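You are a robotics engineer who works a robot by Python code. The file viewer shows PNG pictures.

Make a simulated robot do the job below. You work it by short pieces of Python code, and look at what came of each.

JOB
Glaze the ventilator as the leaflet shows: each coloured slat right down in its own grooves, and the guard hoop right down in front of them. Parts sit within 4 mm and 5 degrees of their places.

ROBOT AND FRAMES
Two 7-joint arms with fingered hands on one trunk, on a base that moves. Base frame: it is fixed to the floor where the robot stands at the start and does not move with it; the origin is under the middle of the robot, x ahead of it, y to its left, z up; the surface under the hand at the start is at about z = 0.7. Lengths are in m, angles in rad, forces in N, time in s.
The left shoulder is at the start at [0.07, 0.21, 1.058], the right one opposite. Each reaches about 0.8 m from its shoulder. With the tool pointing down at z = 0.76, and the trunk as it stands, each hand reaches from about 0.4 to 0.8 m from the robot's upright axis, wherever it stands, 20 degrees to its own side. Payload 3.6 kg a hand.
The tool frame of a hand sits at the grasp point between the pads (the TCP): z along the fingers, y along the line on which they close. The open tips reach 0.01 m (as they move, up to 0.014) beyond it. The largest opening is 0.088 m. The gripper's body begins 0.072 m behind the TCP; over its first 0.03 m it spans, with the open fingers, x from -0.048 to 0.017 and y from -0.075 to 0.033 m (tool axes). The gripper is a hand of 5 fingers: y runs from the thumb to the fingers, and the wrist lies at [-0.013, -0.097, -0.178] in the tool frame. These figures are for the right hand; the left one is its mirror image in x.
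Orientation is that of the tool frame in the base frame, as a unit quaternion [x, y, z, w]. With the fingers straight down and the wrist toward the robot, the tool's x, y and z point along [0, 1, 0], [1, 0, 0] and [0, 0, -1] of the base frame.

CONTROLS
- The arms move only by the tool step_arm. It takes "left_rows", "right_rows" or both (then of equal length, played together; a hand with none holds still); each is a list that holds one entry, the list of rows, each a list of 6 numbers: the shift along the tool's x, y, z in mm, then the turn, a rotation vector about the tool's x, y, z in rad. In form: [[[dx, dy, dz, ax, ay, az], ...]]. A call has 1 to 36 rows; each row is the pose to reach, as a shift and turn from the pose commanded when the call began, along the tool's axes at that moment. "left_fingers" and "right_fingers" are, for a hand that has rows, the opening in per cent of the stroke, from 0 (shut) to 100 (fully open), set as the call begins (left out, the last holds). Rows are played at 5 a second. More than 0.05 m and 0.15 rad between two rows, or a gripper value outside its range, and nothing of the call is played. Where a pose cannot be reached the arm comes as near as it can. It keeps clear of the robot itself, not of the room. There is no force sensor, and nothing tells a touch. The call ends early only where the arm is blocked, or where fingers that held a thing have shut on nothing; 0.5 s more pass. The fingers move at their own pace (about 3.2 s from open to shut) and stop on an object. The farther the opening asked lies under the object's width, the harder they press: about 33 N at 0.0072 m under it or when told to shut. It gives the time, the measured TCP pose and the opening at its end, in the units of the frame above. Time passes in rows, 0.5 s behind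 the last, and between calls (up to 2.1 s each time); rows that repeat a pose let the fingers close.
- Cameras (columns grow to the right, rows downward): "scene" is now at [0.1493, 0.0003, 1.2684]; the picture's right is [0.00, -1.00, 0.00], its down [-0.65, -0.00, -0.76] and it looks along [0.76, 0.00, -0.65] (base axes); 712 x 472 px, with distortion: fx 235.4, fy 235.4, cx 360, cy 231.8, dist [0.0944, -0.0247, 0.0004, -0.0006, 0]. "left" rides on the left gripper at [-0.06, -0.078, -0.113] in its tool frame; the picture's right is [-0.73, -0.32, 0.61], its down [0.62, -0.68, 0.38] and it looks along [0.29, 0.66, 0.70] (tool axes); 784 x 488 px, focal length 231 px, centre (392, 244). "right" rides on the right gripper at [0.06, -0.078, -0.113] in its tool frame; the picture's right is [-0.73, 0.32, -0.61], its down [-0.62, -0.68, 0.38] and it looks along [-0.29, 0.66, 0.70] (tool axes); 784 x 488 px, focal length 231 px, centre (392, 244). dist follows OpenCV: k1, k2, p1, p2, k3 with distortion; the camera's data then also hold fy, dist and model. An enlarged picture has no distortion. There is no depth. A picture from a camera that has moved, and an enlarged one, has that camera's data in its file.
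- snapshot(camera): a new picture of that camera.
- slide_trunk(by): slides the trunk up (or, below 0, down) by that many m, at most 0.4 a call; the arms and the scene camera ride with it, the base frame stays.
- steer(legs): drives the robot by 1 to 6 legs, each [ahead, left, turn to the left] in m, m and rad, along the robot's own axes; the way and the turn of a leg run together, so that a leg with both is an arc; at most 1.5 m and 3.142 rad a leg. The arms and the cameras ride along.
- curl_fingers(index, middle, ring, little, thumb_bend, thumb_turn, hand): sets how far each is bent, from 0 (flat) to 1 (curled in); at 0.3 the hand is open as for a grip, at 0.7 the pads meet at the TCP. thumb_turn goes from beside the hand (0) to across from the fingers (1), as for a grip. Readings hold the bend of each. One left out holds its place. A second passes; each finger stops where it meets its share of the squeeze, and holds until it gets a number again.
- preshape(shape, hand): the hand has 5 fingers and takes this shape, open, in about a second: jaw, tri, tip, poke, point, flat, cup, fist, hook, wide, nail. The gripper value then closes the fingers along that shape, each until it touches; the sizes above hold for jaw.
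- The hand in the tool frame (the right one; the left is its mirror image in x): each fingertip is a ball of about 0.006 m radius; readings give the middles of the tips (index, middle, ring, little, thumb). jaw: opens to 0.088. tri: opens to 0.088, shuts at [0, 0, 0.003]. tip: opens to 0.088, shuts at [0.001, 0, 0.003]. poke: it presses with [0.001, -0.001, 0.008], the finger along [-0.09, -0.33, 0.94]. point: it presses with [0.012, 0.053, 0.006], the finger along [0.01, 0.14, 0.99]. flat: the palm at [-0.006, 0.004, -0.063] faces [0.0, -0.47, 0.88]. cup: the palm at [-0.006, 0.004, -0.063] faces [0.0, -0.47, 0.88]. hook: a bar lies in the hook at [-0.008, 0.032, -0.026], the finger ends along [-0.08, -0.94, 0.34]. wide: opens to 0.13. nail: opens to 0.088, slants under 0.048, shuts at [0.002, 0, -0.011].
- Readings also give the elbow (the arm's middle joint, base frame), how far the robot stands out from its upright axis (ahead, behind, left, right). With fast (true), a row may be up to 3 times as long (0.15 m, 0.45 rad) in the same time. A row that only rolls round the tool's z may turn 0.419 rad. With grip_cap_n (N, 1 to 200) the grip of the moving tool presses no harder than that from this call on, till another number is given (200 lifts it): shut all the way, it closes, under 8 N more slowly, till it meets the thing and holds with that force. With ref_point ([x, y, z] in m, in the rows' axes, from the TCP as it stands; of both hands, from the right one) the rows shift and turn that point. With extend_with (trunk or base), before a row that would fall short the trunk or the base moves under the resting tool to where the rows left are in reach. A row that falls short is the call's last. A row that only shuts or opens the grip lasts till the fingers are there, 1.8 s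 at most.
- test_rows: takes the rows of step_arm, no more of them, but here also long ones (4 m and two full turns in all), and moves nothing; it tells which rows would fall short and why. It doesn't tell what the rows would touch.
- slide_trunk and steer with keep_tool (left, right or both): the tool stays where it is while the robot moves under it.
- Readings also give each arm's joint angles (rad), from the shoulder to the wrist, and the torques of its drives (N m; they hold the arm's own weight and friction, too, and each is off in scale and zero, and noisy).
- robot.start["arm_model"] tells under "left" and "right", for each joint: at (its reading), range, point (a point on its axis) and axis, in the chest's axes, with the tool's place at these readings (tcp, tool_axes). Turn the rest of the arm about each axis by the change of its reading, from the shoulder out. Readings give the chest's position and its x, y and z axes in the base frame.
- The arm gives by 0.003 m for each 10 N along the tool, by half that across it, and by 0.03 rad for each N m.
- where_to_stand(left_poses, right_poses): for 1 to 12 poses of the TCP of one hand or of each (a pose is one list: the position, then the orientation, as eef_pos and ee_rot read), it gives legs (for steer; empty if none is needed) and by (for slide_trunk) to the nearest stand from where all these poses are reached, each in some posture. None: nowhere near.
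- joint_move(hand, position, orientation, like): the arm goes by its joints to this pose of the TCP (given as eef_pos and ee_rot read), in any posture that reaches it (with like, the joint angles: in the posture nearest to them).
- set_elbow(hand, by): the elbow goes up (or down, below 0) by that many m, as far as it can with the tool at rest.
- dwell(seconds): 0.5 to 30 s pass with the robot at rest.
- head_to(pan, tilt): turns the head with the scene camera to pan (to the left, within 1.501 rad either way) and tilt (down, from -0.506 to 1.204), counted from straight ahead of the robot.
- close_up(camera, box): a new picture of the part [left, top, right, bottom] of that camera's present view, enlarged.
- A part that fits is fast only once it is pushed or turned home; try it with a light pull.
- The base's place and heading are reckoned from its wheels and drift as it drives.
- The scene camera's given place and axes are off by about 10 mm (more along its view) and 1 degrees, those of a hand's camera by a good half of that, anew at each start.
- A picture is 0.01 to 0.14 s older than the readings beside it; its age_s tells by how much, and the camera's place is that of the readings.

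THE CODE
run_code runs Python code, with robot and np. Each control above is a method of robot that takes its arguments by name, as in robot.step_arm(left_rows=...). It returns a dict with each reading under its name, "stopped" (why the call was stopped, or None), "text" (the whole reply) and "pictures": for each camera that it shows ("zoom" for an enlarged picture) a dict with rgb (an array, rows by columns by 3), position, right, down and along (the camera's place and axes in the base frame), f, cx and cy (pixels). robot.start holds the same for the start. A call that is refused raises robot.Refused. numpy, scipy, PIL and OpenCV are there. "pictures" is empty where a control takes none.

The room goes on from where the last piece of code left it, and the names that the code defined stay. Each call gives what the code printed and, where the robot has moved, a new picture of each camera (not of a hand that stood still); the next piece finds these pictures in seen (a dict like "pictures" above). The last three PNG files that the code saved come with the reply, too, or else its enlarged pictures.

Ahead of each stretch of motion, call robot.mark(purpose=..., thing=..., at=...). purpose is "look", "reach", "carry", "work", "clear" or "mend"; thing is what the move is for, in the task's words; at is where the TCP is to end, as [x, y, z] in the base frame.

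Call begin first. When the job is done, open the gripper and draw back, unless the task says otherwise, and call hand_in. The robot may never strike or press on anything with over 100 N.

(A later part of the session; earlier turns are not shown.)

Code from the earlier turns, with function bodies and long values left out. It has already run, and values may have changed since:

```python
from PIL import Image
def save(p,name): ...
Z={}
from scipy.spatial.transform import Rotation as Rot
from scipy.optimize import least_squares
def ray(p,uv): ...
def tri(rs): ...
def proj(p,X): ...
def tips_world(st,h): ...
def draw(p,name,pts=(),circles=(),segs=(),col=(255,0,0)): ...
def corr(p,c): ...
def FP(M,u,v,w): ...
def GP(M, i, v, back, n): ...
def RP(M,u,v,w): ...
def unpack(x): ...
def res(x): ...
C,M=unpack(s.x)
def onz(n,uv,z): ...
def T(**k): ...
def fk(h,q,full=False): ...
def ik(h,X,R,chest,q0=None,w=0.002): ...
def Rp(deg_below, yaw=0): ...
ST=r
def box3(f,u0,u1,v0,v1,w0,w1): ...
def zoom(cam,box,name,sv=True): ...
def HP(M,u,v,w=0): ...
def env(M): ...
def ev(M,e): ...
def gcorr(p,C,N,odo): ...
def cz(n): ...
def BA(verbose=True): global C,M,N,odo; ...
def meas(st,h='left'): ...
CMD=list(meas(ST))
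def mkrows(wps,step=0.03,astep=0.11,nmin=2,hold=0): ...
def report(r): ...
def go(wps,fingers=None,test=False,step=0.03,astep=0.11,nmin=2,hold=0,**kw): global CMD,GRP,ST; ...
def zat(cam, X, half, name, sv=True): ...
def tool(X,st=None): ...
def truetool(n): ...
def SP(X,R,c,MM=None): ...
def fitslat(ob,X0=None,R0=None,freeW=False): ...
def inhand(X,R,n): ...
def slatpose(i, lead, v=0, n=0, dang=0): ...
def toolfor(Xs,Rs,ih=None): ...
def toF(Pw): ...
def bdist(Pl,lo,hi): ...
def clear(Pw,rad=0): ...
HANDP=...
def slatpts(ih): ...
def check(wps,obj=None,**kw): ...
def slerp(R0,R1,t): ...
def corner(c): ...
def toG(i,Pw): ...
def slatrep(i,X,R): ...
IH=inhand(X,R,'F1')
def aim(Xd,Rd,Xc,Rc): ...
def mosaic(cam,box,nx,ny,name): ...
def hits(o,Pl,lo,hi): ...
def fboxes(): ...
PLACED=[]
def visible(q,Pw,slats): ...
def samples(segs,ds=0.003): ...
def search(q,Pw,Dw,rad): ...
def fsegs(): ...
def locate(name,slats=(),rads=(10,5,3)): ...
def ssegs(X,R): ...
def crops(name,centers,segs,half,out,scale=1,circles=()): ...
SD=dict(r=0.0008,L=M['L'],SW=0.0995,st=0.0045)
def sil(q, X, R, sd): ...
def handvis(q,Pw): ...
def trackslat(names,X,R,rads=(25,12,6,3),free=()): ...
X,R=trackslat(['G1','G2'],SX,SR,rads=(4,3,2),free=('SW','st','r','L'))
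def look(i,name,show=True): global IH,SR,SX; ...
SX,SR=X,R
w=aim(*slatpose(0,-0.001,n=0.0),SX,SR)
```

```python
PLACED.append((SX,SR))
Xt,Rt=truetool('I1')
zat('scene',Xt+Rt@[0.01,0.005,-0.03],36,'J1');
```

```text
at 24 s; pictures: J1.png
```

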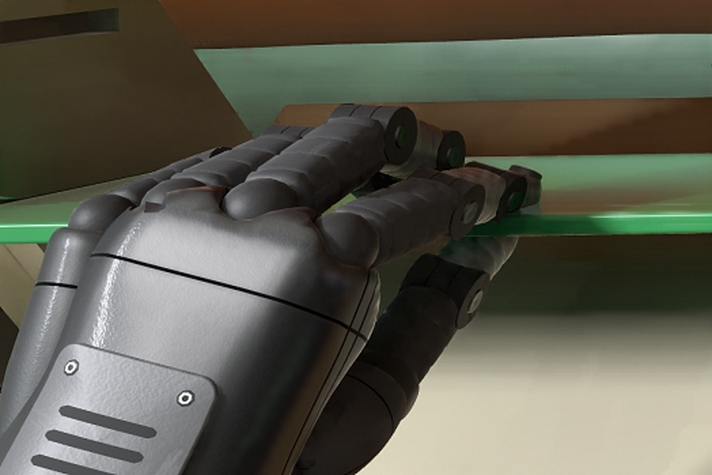

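```python
def ontx(n,uv,x,Xt,Rt):
    o,d=ray(cz(n),uv);o=Rt.T@(o-Xt);d=Rt.T@d;return o+d*(x-o[0])/d[0]
for nm,uv,x in [('iPIP',(470,211),-0.0156),('iDIP',(516,196),-0.014),('iMCP',(347,242),-0.008),('mPIP',(402,136),0.0022),('mDIP',(454,153),0.004),('mMCP',(262,205),0.009),('mPIPtop',(358,104),0.009),('rPIPtop',(290,127),0.023),('lPIPtop',(215,149),0.036),('tIP',(474,300),-0.0155),('mMCPtop',(262,178),0.009),('rMCPtop',(175,180),0.023)]:
    p=ontx('J1',uv,x,Xt,Rt);print(nm,p,'slat frame',IH[1].T@(p-IH[0]))
print(toG(2,FP(M,0,0,M['H']-M['T'])),toG(2,FP(M,0,0,M['H'])))
```

```text
iPIP [-0.0156  0.0178 -0.0273] slat frame [-0.0166  0.0068 -0.0185]
iDIP [-0.014   0.0125 -0.0068] slat frame [-0.0146  0.0067  0.0026]
iMCP [-0.008   0.0213 -0.058 ] slat frame [-0.0089  0.0055 -0.0494]
mPIP [ 0.0022  0.0314 -0.0268] slat frame [-0.0032  0.0245 -0.0213]
mDIP [ 0.004   0.0173 -0.0033] slat frame [0.0012 0.0169 0.0047]
mMCP [ 0.009   0.0267 -0.0614] slat frame [ 0.0062  0.0146 -0.0541]
mPIPtop [ 0.009   0.0398 -0.033 ] slat frame [ 0.0013  0.0329 -0.0293]
rPIPtop [ 0.023   0.0306 -0.0342] slat frame [ 0.0173  0.0279 -0.0287]
lPIPtop [ 0.036   0.0235 -0.0391] slat frame [ 0.032   0.0237 -0.0321]
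tIP [-0.0155 -0.0078 -0.0213] slat frame [-0.0099 -0.0159 -0.0069]
mMCPtop [ 0.009   0.0335 -0.0622] slat frame [ 0.0044  0.0207 -0.0564]
rMCPtop [ 0.023   0.0317 -0.0687] slat frame [ 0.0186  0.0215 -0.0625]
[0.     0.152  0.0158] [0.     0.1633 0.0294]
at 24 s; pictures: none, as the robot has not moved
```

```python
print(T(e=(553,172),h=(276,117),b=(648,143),B1=(622,172),A6=(583,155),A5=(256,110),F2=(486,83)))
print('stile bottom',T(B1=(594,286),A6=(566,230),e=(523,230)))
print('hinge screw',T(e=(662,191),A6=(705,178),B2=(527,13),E3=(37,199),E1=(463,125)))
print('hinge pin bottom',T(A6=(718,212),E2=(505,308),E1=(489,137),E3=(122,190)))
def clearwall(): pass
IHg=(np.array([-0.0012,0.0011,-0.0124]),Rot.from_euler('xz',[6,-17],degrees=True).as_matrix())
def rackpose(k,up=0): return RP(M,k*M['sp'],0,up),Rp(90,M['ryaw'])
Xg,Rg=toolfor(*rackpose(1),IHg);print(Xg)
HANDP[9]=[.009,.0345,-.027,.008];HANDP[10]=[.023,.029,-.031,.008];HANDP[11]=[.037,.022,-.037,.008]
print((Xg+HANDP[:,:3]@Rg.T)[:,0]+HANDP[:,3])
gz=Rp(40,M['yaw'])[:,2]
wp=[(CMD[0]-0.035*gz,CMD[1]),([0.555,0.25,0.845],slerp(CMD[1],Rg,.15)),([0.55,0.12,0.85],slerp(CMD[1],Rg,.45)),([0.62,0.0,0.86],slerp(CMD[1],Rg,.8)),(Xg+[-0.012,0,0.04],Rg),(Xg+[-0.002,0,0.026],Rg)]
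check(wp);go(wp,test=True);
```

```text
(array([ 0.7885, -0.0577,  0.8391]), array([0.8, 1. , 2.9, 1.4, 0.7, 0.3, 1.4]))
stile bottom (array([ 0.7796, -0.0638,  0.7671]), array([1. , 0.6, 1.4]))
hinge screw (array([ 0.7855, -0.1248,  0.9015]), array([0.2, 0.1, 0.2, 0.1, 0.2]))
hinge pin bottom (array([ 0.7795, -0.1421,  0.8923]), array([0.7, 2.6, 2.1, 2.3]))
[ 0.7389 -0.0402  0.7975]
[0.7494 0.752  0.7537 0.7576 0.7386 0.7565 0.7647 0.7658 0.7641 0.7795 0.7781 0.775  0.7625 0.7734 0.7232 0.7122 0.7413 0.6823 0.6601]
[0.62  0.301 0.817] hand table 0.031
[0.602 0.302 0.832] hand table 0.046
[0.579 0.289 0.842] hand table 0.062
[0.558 0.261 0.846] hand table 0.080
[0.553 0.234 0.844] hand top 0.087
[0.551 0.205 0.843] hand pr 0.077
[0.55  0.174 0.845] hand pr 0.071
[0.55  0.143 0.847] hand pr 0.069
[0.55  0.115 0.851] hand top 0.066
[0.557 0.087 0.854] hand top 0.063
[0.571 0.058 0.857] hand top 0.071
[0.589 0.031 0.859] hand top 0.081
[0.609 0.009 0.86 ] hand rack 0.065
[ 0.63  -0.006  0.86 ] hand rack 0.052
[ 0.656 -0.019  0.857] hand rack 0.040
[ 0.686 -0.029  0.852] hand rack 0.032
[ 0.714 -0.038  0.843] hand wall 0.017
[ 0.732 -0.041  0.832] hand wall -0.001
[ 0.737 -0.04   0.824] hand wall -0.005
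19 every row is in reach
left fingertips at the last pose, as now bent (base frame): [[0.741, -0.046, 0.82], [0.743, -0.03, 0.822], [0.742, -0.016, 0.825], [0.747, -0.007, 0.836], [0.73, -0.039, 0.821]]
at 24 s; pictures: scene
```

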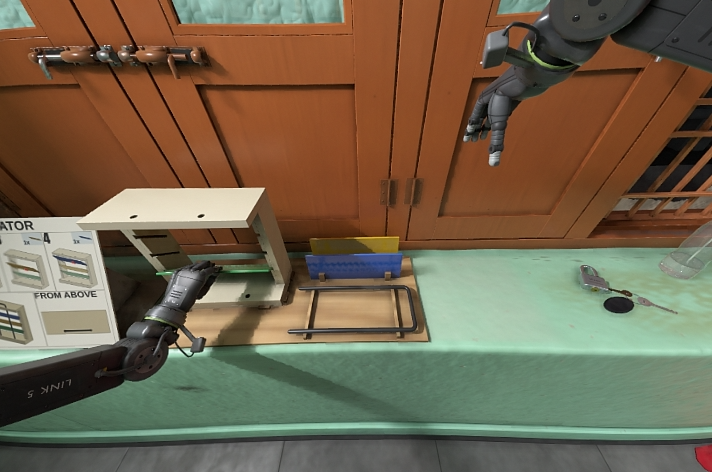

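```python
def ihfor(pitch,roll,depth):
    R=Rot.from_euler('xz',[pitch,roll],degrees=True).as_matrix();return np.array([-0.002,0,0.003])-R[:,2]*depth,R
IHg=ihfor(13,-16,0.0155)
Xg,Rg=toolfor(*rackpose(1),IHg);print(Xg,((Xg+HANDP[:,:3]@Rg.T)[:,0]+HANDP[:,3]).max())
robot.mark(purpose='clear',thing='green slat',at=[float(v) for v in CMD[0]-0.035*gz])
go([(CMD[0],CMD[1])],fingers=20,nmin=1)
robot.mark(purpose='reach',thing='yellow slat',at=[float(v) for v in Xg])
wp=[(CMD[0]-0.035*gz,CMD[1]),([0.555,0.25,0.845],slerp(CMD[1],Rg,.15)),([0.55,0.12,0.85],slerp(CMD[1],Rg,.5)),([0.62,0.0,0.86],slerp(CMD[1],Rg,.85)),(Xg+[-0.022,0,0.04],Rg),(Xg+[-0.003,0,0.028],Rg)]
go(wp)
zoom('left',[440,40,784,260],'K1');zat('right',CMD[0]+[0.01,0,0.01],70,'K2');zoom('scene',[120,215,300,320],'K3');
```

```text
[ 0.7382 -0.0398  0.7975] 0.7748006567171709
t 25.2 stopped None pos [0.6265 0.3006 0.811 ] err mm [-2.1 -0.7  1.6] rot err [ 0.0026 -0.0041 -0.0006]
 q [1.372, 1.309, -2.18, 1.737, -1.419, -0.976, 2.635] elbow [0.2397, 0.4285, 1.0223] chest [0.0747, -0.0697, 1.0574]
 tau [7.58, 2.24, 4.74, 0.66, -0.12, -0.7, 0.01] w 0.0162 bend [0.62, 0.62, 0.62, 0.63, 0.63, 1.0]
 tips [[-0.0046, 0.0148, 0.0024], [0.0098, 0.0145, 0.0029], [0.0226, 0.0157, 0.0002], [0.0352, 0.0155, -0.0104], [-0.0001, -0.0159, 0.0032]]
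t 30.3 stopped None pos [ 0.7333 -0.0406  0.8276] err mm [-1.9 -0.8  2.1] rot err [-0.0005 -0.0004 -0.0007]
 q [1.606, 0.386, -1.864, 1.442, 0.785, -0.822, 1.178] elbow [0.4376, 0.2312, 1.0561] chest [0.0747, -0.0704, 1.0565]
 tau [14.39, 0.43, 5.83, -0.24, -0.41, 0.29, -0.02] w 0.0162 bend [0.62, 0.62, 0.62, 0.63, 0.63, 1.0]
 tips [[-0.0046, 0.0148, 0.0024], [0.0098, 0.0145, 0.0029], [0.0226, 0.0157, 0.0002], [0.0352, 0.0155, -0.0104], [-0.0001, -0.0159, 0.0032]]
at 30 s; pictures: scene, left, K1.png, K2.png, K3.png
```

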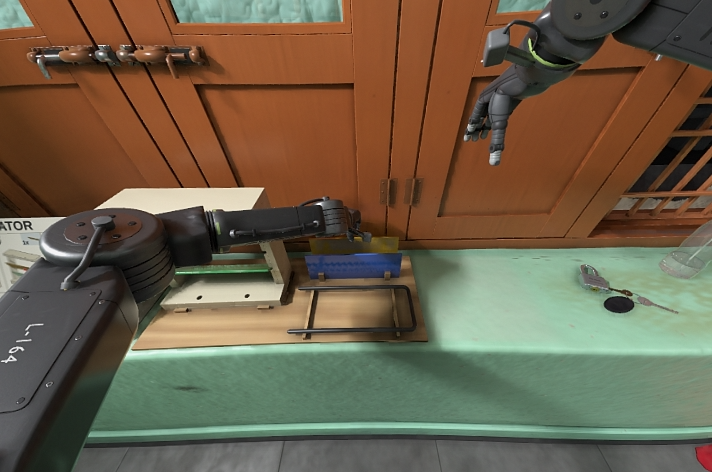

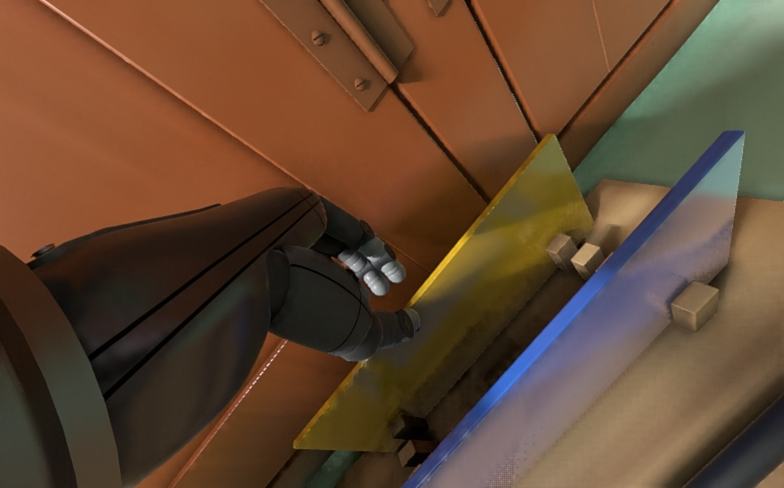

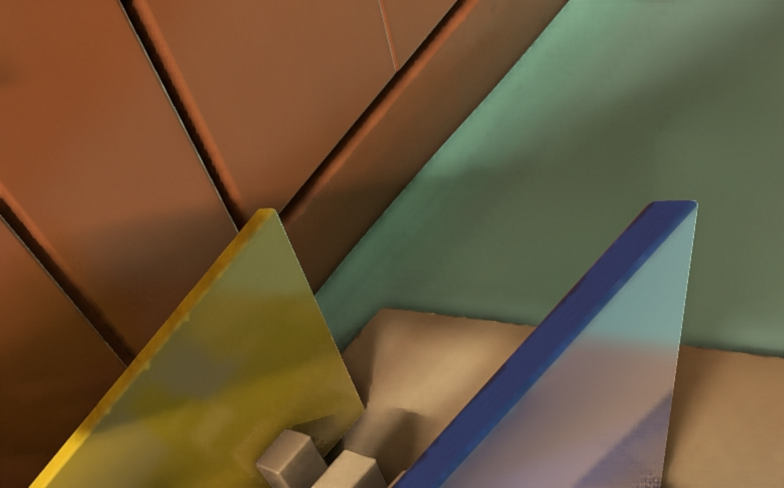

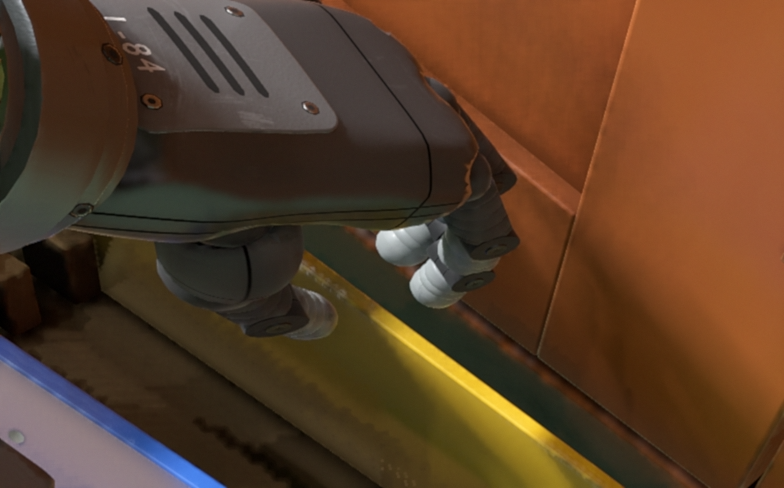

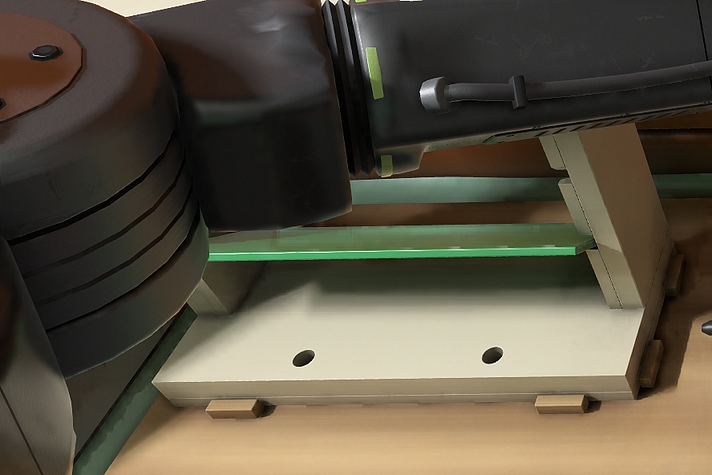

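```python
def armclear(st):
    _,_,pts=fk('left',st['left_joint angles'],True);ch=np.array(st['chest position'])
    a=pts[4]+ch;b=pts[5]+ch;Pw=np.array([a+(b-a)*t for t in np.linspace(-0.4,1,30)]);print('forearm axis clearance',{k:round(v,3) for k,v in clear(Pw).items()})
armclear(ST)
mosaic('left',[130,0,784,488],3,3,'K4')
X,R=trackslat('K4',*rackpose(1));print(X-rackpose(1)[0],np.degrees(Rot.from_matrix(R@rackpose(1)[1].T).as_rotvec()))
crops('K4',[SP(X,R,(1,0,0.2)),SP(X,R,(-1,0,0.2))],ssegs(X,R),200,'K4')
Xt,Rt=truetool('K4');print(aim(*toolfor(X,R,IHg),Xt,Rt)[0],Xg)
```

```text
forearm axis clearance {'top': 0.064, 'bot': 0.281, 'pl': 0.263, 'pr': 0.104, 'wall': 0.168, 'table': 0.25, 'leaf': 0.289, 'rack': 0.185}
slat [203] med 0.03 
[-0.0006  0.0016 -0.0008] [-0.0437 -0.0009  0.063 ]
[ 0.7394 -0.0374  0.7945] [ 0.7382 -0.0398  0.7975]
at 30 s; pictures: K4.png
```

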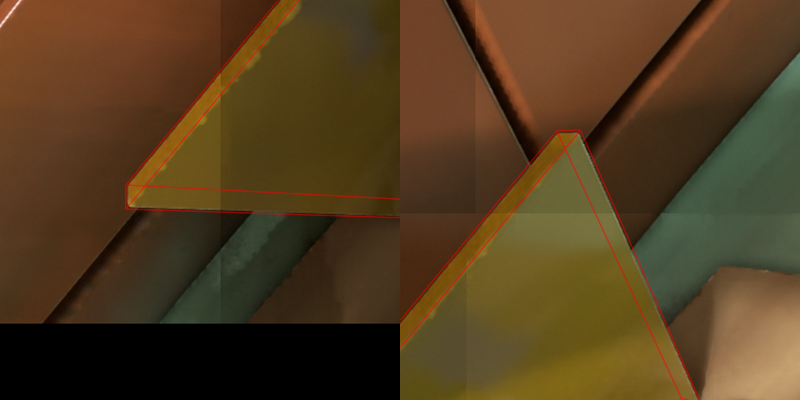

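```python
w=aim(*toolfor(X,R,IHg),Xt,Rt);w=(w[0]+[-0.0005,-0.0005,0.0005],w[1])
robot.mark(purpose='reach',thing='yellow slat',at=[float(v) for v in w[0]])
go([(w[0]+[0,0,0.02],w[1]),w],step=0.012);armclear(ST)
go([w],fingers=0,nmin=1)
mosaic('left',[130,0,784,488],3,3,'K4');X,R=trackslat('K4',*rackpose(1));IH=inhand(X,R,'K4')
```

```text
t 31.7 stopped None pos [ 0.7379 -0.0379  0.7953] err mm [-1.   0.   0.3] rot err [0.0009 0.0004 0.0021]
 q [1.545, 0.36, -1.885, 1.377, 0.724, -0.777, 1.213] elbow [0.4387, 0.2209, 1.0412] chest [0.0748, -0.0706, 1.0587]
 tau [14.56, -0.56, 5.74, -0.59, -0.41, 0.18, 0.03] w 0.0162 bend [0.62, 0.62, 0.62, 0.63, 0.63, 1.0]
 tips [[-0.0046, 0.0148, 0.0024], [0.0098, 0.0145, 0.0029], [0.0226, 0.0157, 0.0002], [0.0352, 0.0155, -0.0104], [-0.0001, -0.0159, 0.0032]]
forearm axis clearance {'top': 0.059, 'bot': 0.256, 'pl': 0.264, 'pr': 0.101, 'wall': 0.162, 'table': 0.219, 'leaf': 0.287, 'rack': 0.154}
t 33.8 stopped None pos [ 0.7382 -0.0369  0.7946] err mm [-0.7  1.  -0.4] rot err [-0.0003  0.002   0.002 ]
 q [1.545, 0.361, -1.887, 1.377, 0.728, -0.773, 1.21] elbow [0.4392, 0.2267, 1.0428] chest [0.075, -0.0704, 1.0587]
 tau [17.17, -0.65, 7.04, -0.43, -0.61, 0.25, 0.12] w 0.0003 bend [0.67, 0.71, 0.71, 0.72, 0.73, 1.0]
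 tips [[-0.0033, 0.0071, 0.0043], [0.012, 0.0044, 0.002], [0.0241, 0.0004, 0.0001], [0.0352, 0.0022, -0.0099], [-0.0018, -0.004, 0.0015]]
slat [200] med 0.15 
in hand [-0.0047  0.0061 -0.0141] [ 13.1929  -1.7809 -15.7755]
at 34 s; pictures: scene, left, 167_zoom.png, 168_zoom.png, 169_zoom.png
```

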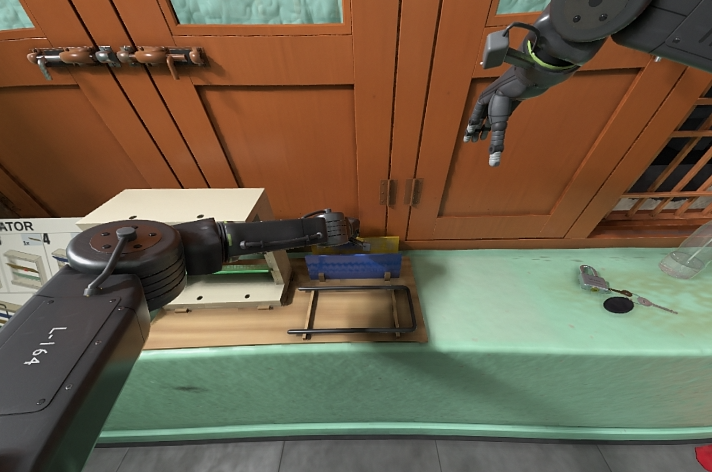

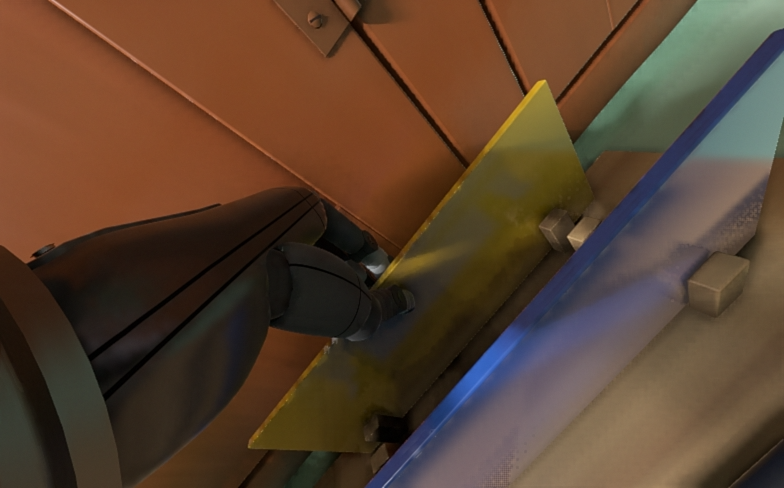

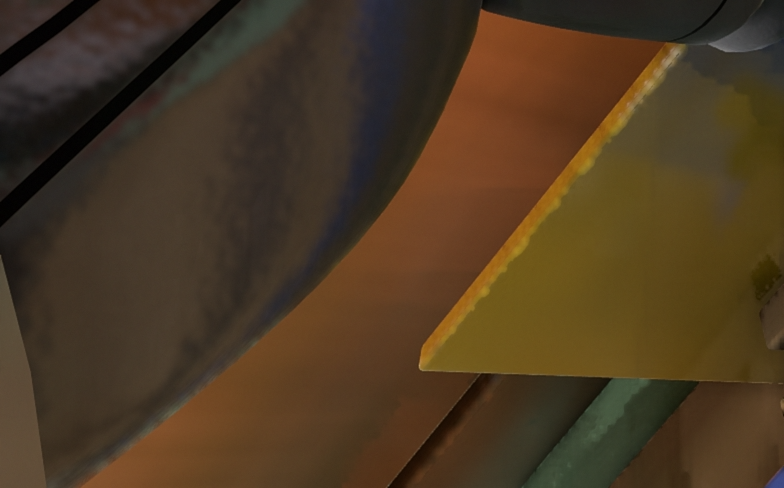

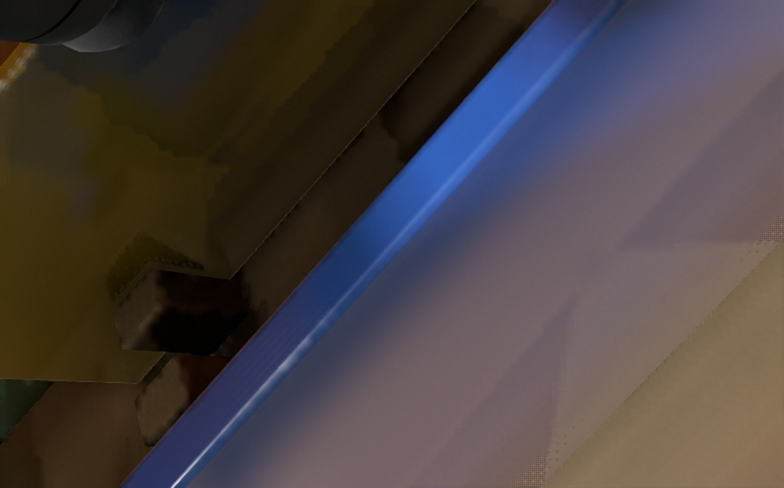

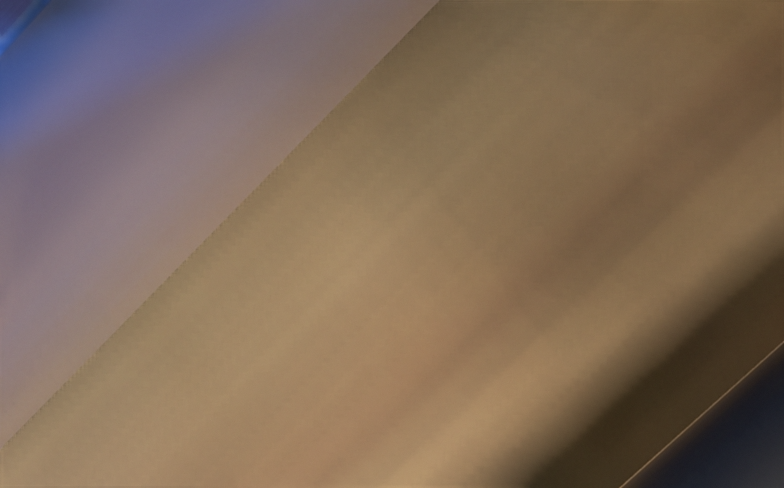

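```python
IHe=(np.array([-0.0035,0.005,-0.014]),Rot.from_rotvec(np.radians([15.5,-1.8,-15.8])).as_matrix())
Xp,Rq=toolfor(*slatpose(1,0.098),IHe);print(Xp)
X0,R0=CMD
wp=[(X0+[0,0,0.035],R0),(X0+[-0.022,0,0.112],R0),([0.63,-0.03,0.925],slerp(R0,Rq,.1)),([0.555,0.06,0.865],slerp(R0,Rq,.4)),([0.537,0.18,0.865],slerp(R0,Rq,.7)),(Xp,Rq)]
check(wp,slatpts(IHe),step=0.028,astep=0.09);go(wp,test=True,step=0.028,astep=0.09);
Image.new('RGB',(8,8)).save('z.png')
```

```text
[0.5525 0.3051 0.9314]
[ 0.74  -0.038  0.805] hand rack -0.014  obj table -0.015
[ 0.739 -0.038  0.827] hand wall -0.004  obj rack -0.008
[ 0.733 -0.038  0.855] hand wall 0.003  obj rack -0.014
[ 0.725 -0.038  0.884] hand wall 0.011  obj rack -0.013
[ 0.717 -0.038  0.906] hand wall 0.018  obj rack 0.009
[ 0.702 -0.038  0.918] hand wall 0.034  obj rack 0.022
[ 0.672 -0.036  0.925] hand wall 0.065  obj rack 0.029
[ 0.64  -0.032  0.926] hand wall 0.098  obj rack 0.040
[ 0.618 -0.025  0.92 ] hand rack 0.112  obj rack 0.050
[ 0.599 -0.01   0.907] hand rack 0.109  obj pr 0.043
[0.583 0.01  0.891] hand top 0.103  obj pr 0.039
[0.569 0.032 0.876] hand top 0.087  obj pr 0.045
[0.558 0.054 0.866] hand top 0.078  obj bot 0.048
[0.549 0.076 0.864] hand top 0.072  obj bot 0.047
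[0.541 0.102 0.862] hand top 0.071  obj bot 0.048
[0.537 0.131 0.862] hand top 0.078  obj bot 0.050
[0.535 0.159 0.863] hand top 0.078  obj bot 0.054
[0.538 0.185 0.866] hand top 0.076  obj pr 0.049
[0.541 0.209 0.872] hand top 0.071  obj pr 0.042
[0.544 0.233 0.882] hand top 0.062  obj pr 0.035
[0.547 0.256 0.896] hand top 0.053  obj pr 0.030
[0.55  0.28  0.912] hand top 0.043  obj pr 0.024
[0.552 0.298 0.926] hand top 0.038  obj pr 0.021
[0.552 0.305 0.931] hand top 0.037  obj pr 0.019
24 every row is in reach
left fingertips at the last pose, as now bent (base frame): [[0.557, 0.3, 0.936], [0.556, 0.316, 0.938], [0.555, 0.328, 0.939], [0.547, 0.34, 0.947], [0.551, 0.305, 0.927]]
at 34 s; pictures: scene, z.png
```

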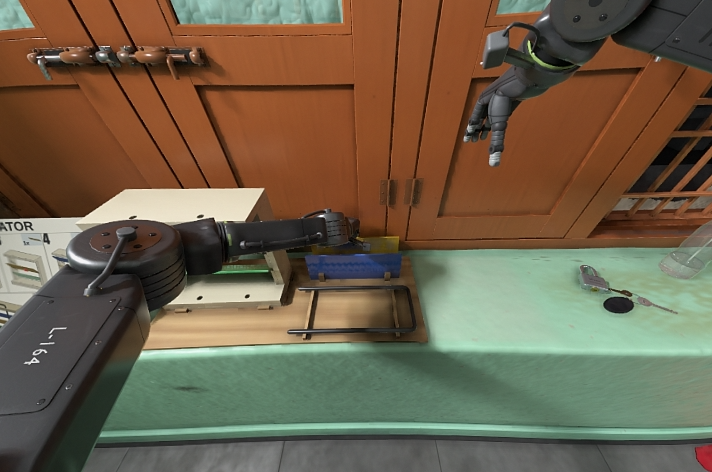

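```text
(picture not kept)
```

```python
robot.mark(purpose='carry',thing='yellow slat',at=[float(v) for v in toolfor(*slatpose(1,0),IHe)[0]])
go(wp,step=0.026,astep=0.09);IH=IHe
look(1,'L1')
```

```text
t 40.5 stopped None pos [0.5521 0.3057 0.9321] err mm [-0.4  0.6  0.7] rot err [0.0017 0.0016 0.0012]
 q [1.529, 1.775, -2.028, 2.203, -1.386, -0.67, 2.429] elbow [0.1054, 0.4453, 1.0476] chest [0.0742, -0.0685, 1.0582]
 tau [4.98, 0.04, 7.09, 1.93, -0.27, -1.22, -0.05] w 0.0003 bend [0.67, 0.71, 0.72, 0.72, 0.73, 0.98]
 tips [[-0.0052, 0.0072, 0.0041], [0.0095, 0.0049, 0.0021], [0.0238, 0.0011, -0.0003], [0.0352, 0.0022, -0.0099], [-0.001, -0.0046, 0.0017]]
slat [161] med 0.16 
in hand [-0.008   0.0037 -0.0148] [ 12.1115   0.2448 -17.5305]
frame L1 327 med 0.3262911996223865 N [ 0.6 -2.6 -1.   0.2 -2.4  5.5]
frame L1s 774 med 0.24648511510109058 N [ 0.2 -1.   0.3 -1.1 -0.6 -0.3]
slat [167, 107] med 0.29 
in hand [-0.0039  0.0045 -0.0127] [ 13.0231   0.0647 -17.4993]
(1, 0, 1) dv, back, n (mm) [  0.9 102.9   0.8]
(-1, 0, 1) dv, back, n (mm) [ 1.1 95.4  8.9]
(1, 0, 0) dv, back, n (mm) [ -2.2 203.   -3.8]
(-1, 0, 0) dv, back, n (mm) [ -1.9 195.5   4.2]
at 40 s; pictures: scene, left, L1.png
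```

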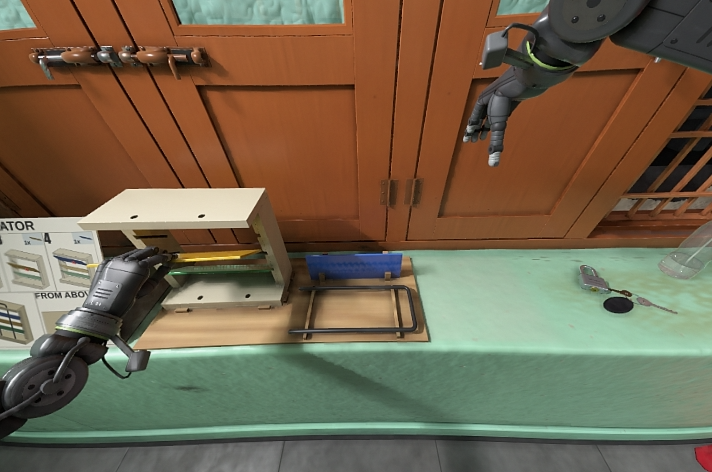

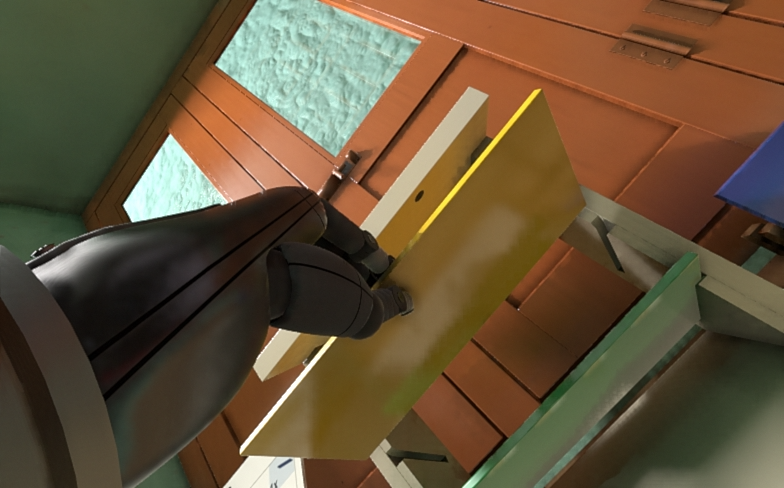

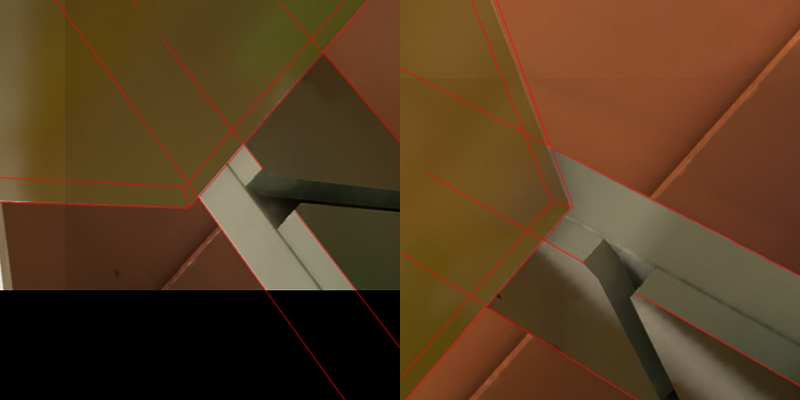

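```python
go([aim(*slatpose(1,0.083,n=0.0003),SX,SR)],step=0.008,astep=0.03)
look(1,'L2')
crops('L2',[SP(SX,SR,(1,0,0)),SP(SX,SR,(-1,0,0))],ssegs(SX,SR)+fsegs(),150,'L2b',scale=1.5)
crops('L2s',[SP(SX,SR,(1,0,0)),SP(SX,SR,(-1,0,0.6))],ssegs(SX,SR)+fsegs(),200,'L2s',scale=2.3)
```

```text
t 42.0 stopped None pos [0.5631 0.3071 0.9226] err mm [-1.5  0.5  1.9] rot err [0.001  0.0009 0.0001]
 q [1.525, 1.742, -2.012, 2.14, -1.442, -0.607, 2.52] elbow [0.1119, 0.4468, 1.0466] chest [0.0743, -0.0685, 1.0582]
 tau [4.67, 0.34, 7.1, 1.3, -0.29, -1.29, 0.03] w 0.0003 bend [0.67, 0.71, 0.72, 0.72, 0.73, 0.98]
 tips [[-0.0052, 0.0072, 0.0041], [0.0095, 0.0049, 0.0021], [0.0238, 0.0011, -0.0003], [0.0352, 0.0022, -0.0099], [-0.001, -0.0046, 0.0017]]
slat [206] med 0.29 
in hand [-0.005   0.0047 -0.0134] [ 12.7221   0.2175 -17.4232]
frame L2 342 med 0.30020113597469333 N [ 0.2 -0.6  0.6 -2.8 -0.2  3.8]
frame L2s 782 med 0.2479691618090415 N [ 0.3 -0.9  0.5 -1.  -0.7 -0.4]
slat [207, 115] med 0.25 
in hand [-0.0049  0.0047 -0.0134] [ 12.8003   0.1813 -17.3887]
(1, 0, 1) dv, back, n (mm) [ 0.9 83.3  0.7]
(-1, 0, 1) dv, back, n (mm) [ 0.9 83.5  0.7]
(1, 0, 0) dv, back, n (mm) [  1.  183.6   0.5]
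(-1, 0, 0) dv, back, n (mm) [  1.  183.8   0.5]
at 42 s; pictures: scene, left, L2.png, L2b.png, L2s.png
```

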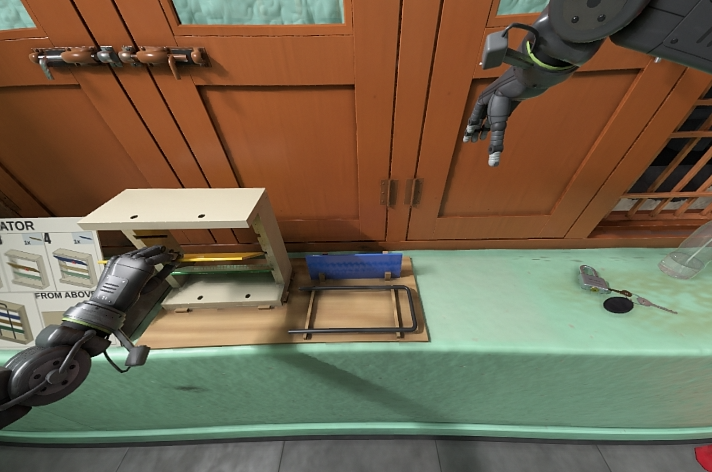

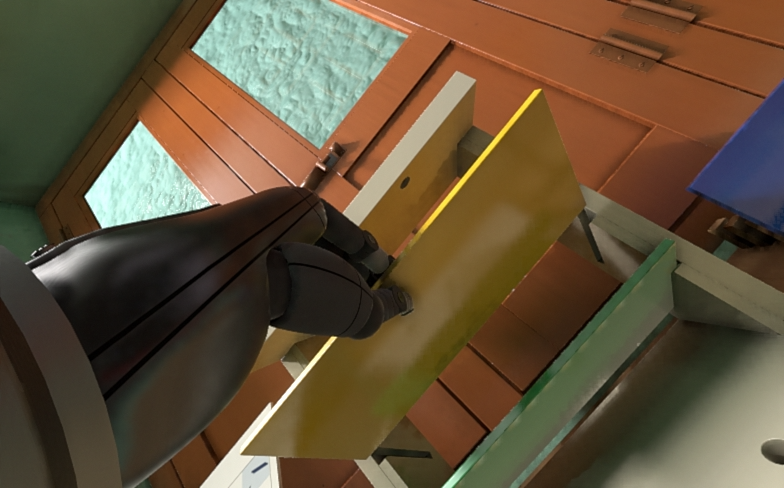

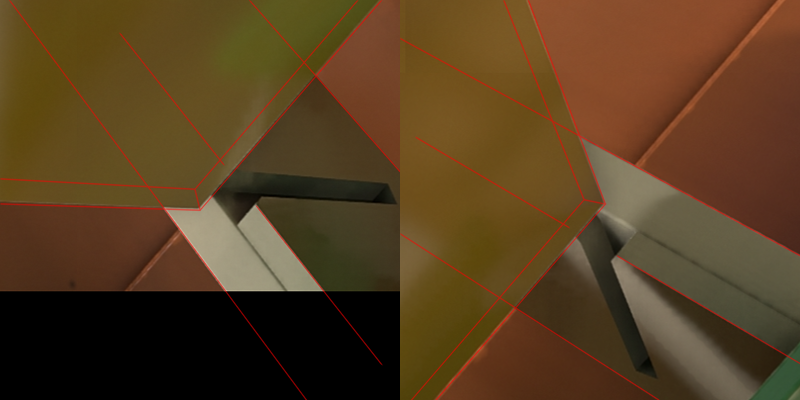

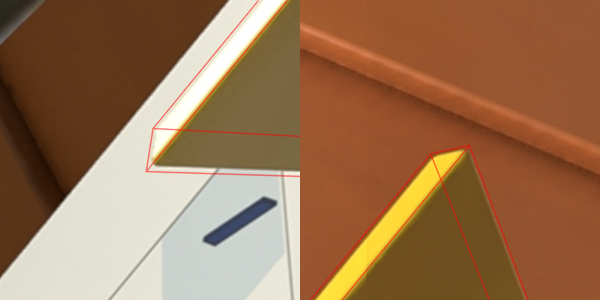

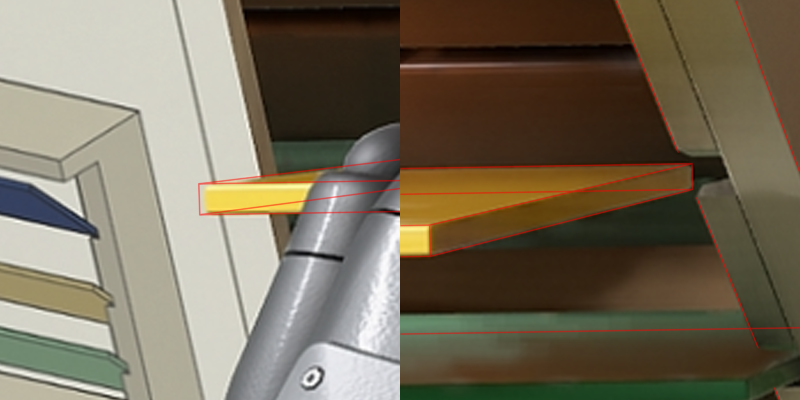

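```python
go([aim(*slatpose(1,l,v=0.0001,n=0.0003),SX,SR) for l in (0.078,0.056)],step=0.006,astep=0.01)
look(1,'L3',show=False)
g=[toG(1,SP(SX,SR,(s,0,1))) for s in (1,-1)]
if all(a[1]<0.06 and abs(a[2])<0.0015 for a in g):
    go([aim(*slatpose(1,-0.0015,v=-0.0001,n=0.0002),SX,SR)],step=0.009,astep=0.01)
    look(1,'L4')
```

```text
t 43.7 stopped None pos [0.5845 0.3043 0.903 ] err mm [-0.9 -1.2  0.1] rot err [-0.0001 -0.0021 -0.0026]
 q [1.501, 1.641, -2.037, 2.056, -1.428, -0.672, 2.525] elbow [0.1443, 0.4454, 1.0446] chest [0.0745, -0.0685, 1.0582]
 tau [5.87, 0.37, 7.07, 1.22, -0.18, -1.41, -0.02] w 0.0003 bend [0.67, 0.71, 0.72, 0.72, 0.73, 0.98]
 tips [[-0.0052, 0.0072, 0.0041], [0.0095, 0.0049, 0.0021], [0.0238, 0.0011, -0.0003], [0.0352, 0.0022, -0.0099], [-0.001, -0.0046, 0.0017]]
slat [192] med 0.22 
in hand [-0.0033  0.0061 -0.0144] [ 12.9769   0.3426 -17.4872]
frame L3 364 med 0.28182158990031775 N [ 0.1 -0.4  0.2 -1.4 -0.   4.3]
frame L3s 766 med 0.24654705240626482 N [ 0.3 -1.   0.4 -1.  -0.7 -0.4]
slat [193, 101] med 0.26 
in hand [-0.0031  0.0061 -0.0143] [ 13.0582   0.2971 -17.4582]
(1, 0, 1) dv, back, n (mm) [-0.3 55.9  0.7]
(-1, 0, 1) dv, back, n (mm) [-0.3 56.   0.5]
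(1, 0, 0) dv, back, n (mm) [ -0.2 156.2   0.7]
(-1, 0, 0) dv, back, n (mm) [ -0.2 156.3   0.5]
t 46.2 stopped None pos [0.6282 0.3049 0.8681] err mm [-1.  -0.3  2.4] rot err [-0.0012 -0.0018 -0.0011]
 q [1.435, 1.442, -2.058, 1.857, -1.421, -0.782, 2.583] elbow [0.2058, 0.4402, 1.0374] chest [0.0744, -0.0687, 1.0582]
 tau [8.07, 1.5, 6.77, 0.78, -0.29, -1.08, -0.01] w 0.0003 bend [0.68, 0.71, 0.72, 0.72, 0.73, 0.98]
 tips [[-0.0052, 0.0072, 0.0041], [0.009, 0.0036, 0.0046], [0.0238, 0.0011, -0.0003], [0.0352, 0.0022, -0.0099], [-0.0017, -0.0054, 0.0019]]
slat [158] med 0.11 
in hand [-0.0058  0.0047 -0.0153] [ 13.0372   0.2882 -17.2499]
frame L4 364 med 0.274341935764714 N [-0.1  0.5  1.1 -1.1 -0.6  4.5]
frame L4s 766 med 0.2505030790254263 N [ 0.3 -1.   0.2 -0.9 -0.7 -0.5]
slat [157, 81] med 0.24 
in hand [-0.0058  0.0047 -0.0152] [ 13.0872   0.3084 -17.273 ]
(1, 0, 1) dv, back, n (mm) [-0.2 -0.   0.3]
(-1, 0, 1) dv, back, n (mm) [-0.2 -0.4 -0.1]
(1, 0, 0) dv, back, n (mm) [ -0.4 100.3   0.3]
(-1, 0, 0) dv, back, n (mm) [-0.4 99.9 -0. ]
at 46 s; pictures: scene, left, L4.png
```

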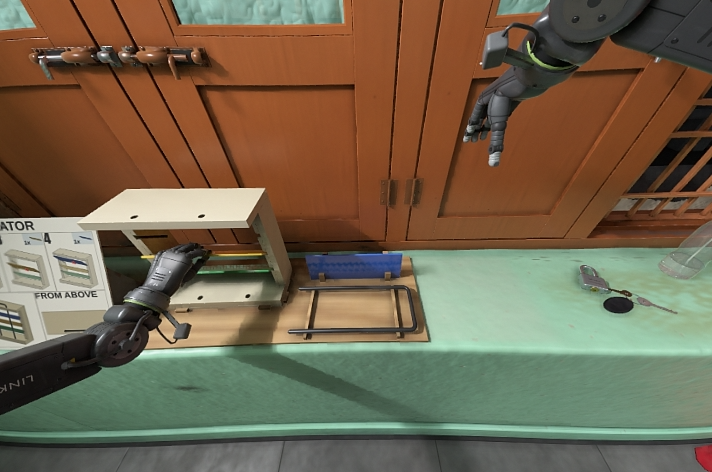

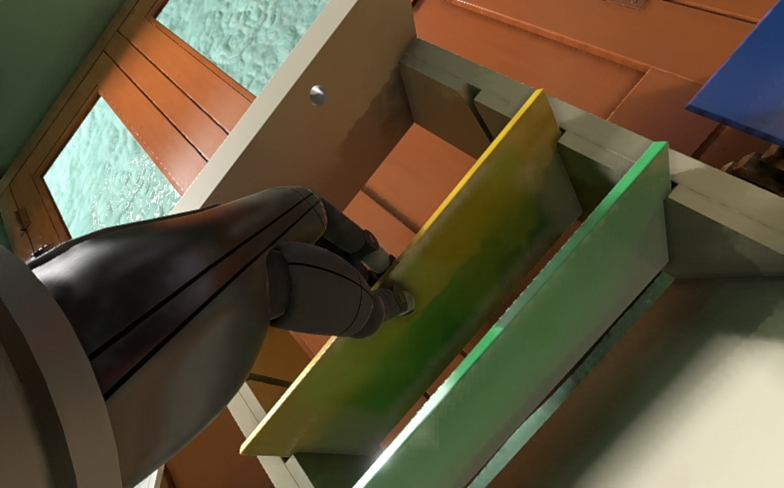

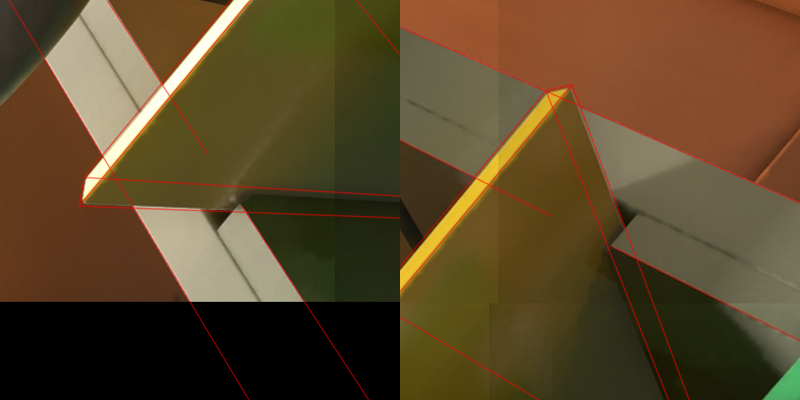

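```python
PLACED.append((SX,SR))
# nominal mount of the hand camera, averaged over all poses so far
seenG={}
for p in Z.values():
    if p['cam']=='left' and 'st' in p: seenG[p['grp']]=p
ts=[];rs=[]
for p in seenG.values():
    X_,R_=meas(p['st']);ts.append(R_.T@(p['position']-X_));rs.append(R_.T@np.stack([p['right'],p['down'],p['along']],1))
MT=np.mean(ts,0);MR=Rot.from_matrix(np.array(rs)).mean().as_matrix();print(MT,np.std(ts,0))
def truetool(n):
    q=corr(Z[n],np.zeros(6));Rn=np.stack([q['right'],q['down'],q['along']],1);R=Rn@MR.T;X=q['position']-R@MT
    p=Z[n];q=cz(n);q0=corr(p,C['left'])
    D=np.stack([q['right'],q['down'],q['along']],1)@np.stack([q0['right'],q0['down'],q0['along']],1).T
    return q['position']+D@(X-q0['position']),D@R
IHg=ihfor(13,-16.5,0.012)
Xg,Rg=toolfor(*rackpose(-1),IHg)
wp=[(CMD[0]-0.035*gz-[0,0,0.002],CMD[1]),([0.555,0.25,0.875],slerp(CMD[1],Rg,.15)),([0.548,0.12,0.858],slerp(CMD[1],Rg,.55)),([0.60,0.0,0.855],slerp(CMD[1],Rg,.9)),(Xg+[-0.002,0,0.028],Rg)]
check(wp);rows=go(wp,test=True)
```

```text
[-0.0602 -0.0773 -0.1138] [0.001  0.0006 0.0009]
[0.62  0.305 0.873] hand top 0.040
[0.603 0.305 0.886] hand top 0.037
[0.583 0.295 0.887] hand top 0.042
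[0.562 0.268 0.88 ] hand top 0.055
[0.554 0.242 0.873] hand top 0.064
[0.55  0.215 0.868] hand top 0.068
[0.548 0.187 0.864] hand top 0.070
[0.547 0.158 0.861] hand top 0.066
[0.548 0.131 0.859] hand top 0.062
[0.55  0.104 0.857] hand top 0.059
[0.557 0.076 0.857] hand top 0.064
[0.569 0.048 0.858] hand top 0.079
[0.583 0.022 0.858] hand rack 0.085
[0.598 0.002 0.855] hand rack 0.071
[ 0.616 -0.014  0.85 ] hand rack 0.053
[ 0.639 -0.028  0.841] hand rack 0.031
[ 0.66  -0.036  0.833] hand rack 0.015
[ 0.668 -0.039  0.829] hand rack 0.009
18 every row is in reach
left fingertips at the last pose, as now bent (base frame): [[0.674, -0.045, 0.827], [0.675, -0.03, 0.828], [0.675, -0.017, 0.831], [0.678, -0.005, 0.842], [0.663, -0.039, 0.826]]
at 46 s; pictures: scene
```

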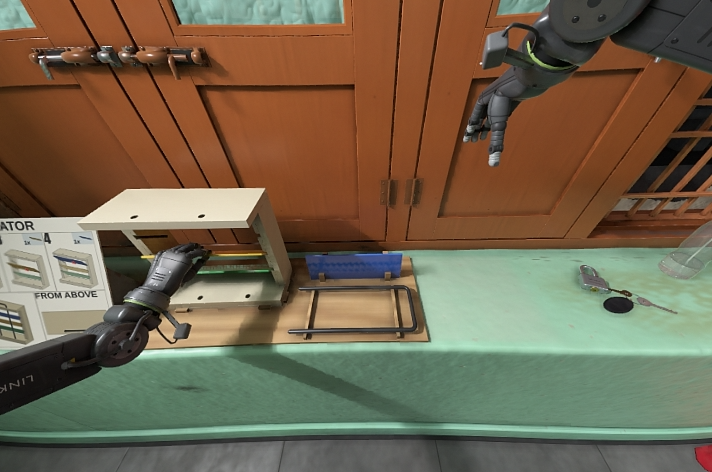

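```python
robot.mark(purpose='clear',thing='yellow slat',at=[float(v) for v in wp[0][0]])
go([(CMD[0],CMD[1])],fingers=20,nmin=1)
robot.mark(purpose='reach',thing='blue slat',at=[float(v) for v in Xg])
go(wp);armclear(ST)
mosaic('left',[130,0,784,488],3,3,'K4')
X,R=trackslat('K4',*rackpose(-1));print(X-rackpose(-1)[0],np.degrees(Rot.from_matrix(R@rackpose(1)[1].T).as_rotvec()))
crops('K4',[SP(X,R,(1,0,0.2)),SP(X,R,(-1,0,0.2))],ssegs(X,R),130,'K4')
Xt,Rt=truetool('K4');w=aim(*toolfor(X,R,IHg),Xt,Rt);print(w[0],Xg)
```

```text
t 47.6 stopped None pos [0.6289 0.3055 0.8665] err mm [-0.3  0.3  0.8] rot err [-0.0027 -0.002   0.0013]
 q [1.435, 1.442, -2.056, 1.854, -1.421, -0.78, 2.587] elbow [0.2058, 0.4409, 1.0376] chest [0.0743, -0.0688, 1.0582]
 tau [6.89, 1.56, 5.31, 0.73, -0.1, -0.68, 0.01] w 0.02 bend [0.62, 0.62, 0.63, 0.62, 0.61, 1.0]
 tips [[-0.0049, 0.015, 0.003], [0.0094, 0.0146, 0.0031], [0.0236, 0.0151, 0.0004], [0.0367, 0.0179, -0.0106], [-0.0004, -0.0164, 0.0024]]
t 52.5 stopped None pos [ 0.6679 -0.0382  0.8291] err mm [-0.6  0.8  0.1] rot err [ 0.0026 -0.0024 -0.0016]
 q [1.644, 0.487, -1.901, 1.759, 0.661, -0.965, 1.37] elbow [0.4262, 0.2582, 1.071] chest [0.0745, -0.0708, 1.0576]
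 tau [13.06, 0.5, 5.88, -0.1, -0.46, 0.15, -0.04] w 0.0197 bend [0.62, 0.62, 0.63, 0.62, 0.61, 1.0]
 tips [[-0.0049, 0.015, 0.003], [0.0094, 0.0146, 0.0031], [0.0236, 0.0151, 0.0004], [0.0367, 0.0179, -0.0106], [0.0, -0.015, 0.0017]]
forearm axis clearance {'top': 0.093, 'bot': 0.288, 'pl': 0.257, 'pr': 0.139, 'wall': 0.233, 'table': 0.251, 'leaf': 0.274, 'rack': 0.216}
slat [203] med 0.21 
[0.     0.0008 0.    ] [ 0.1232 -0.2335  0.1925]
[ 0.6703 -0.0395  0.801 ] [ 0.6705 -0.039   0.801 ]
at 53 s; pictures: scene, left, K4.png
```

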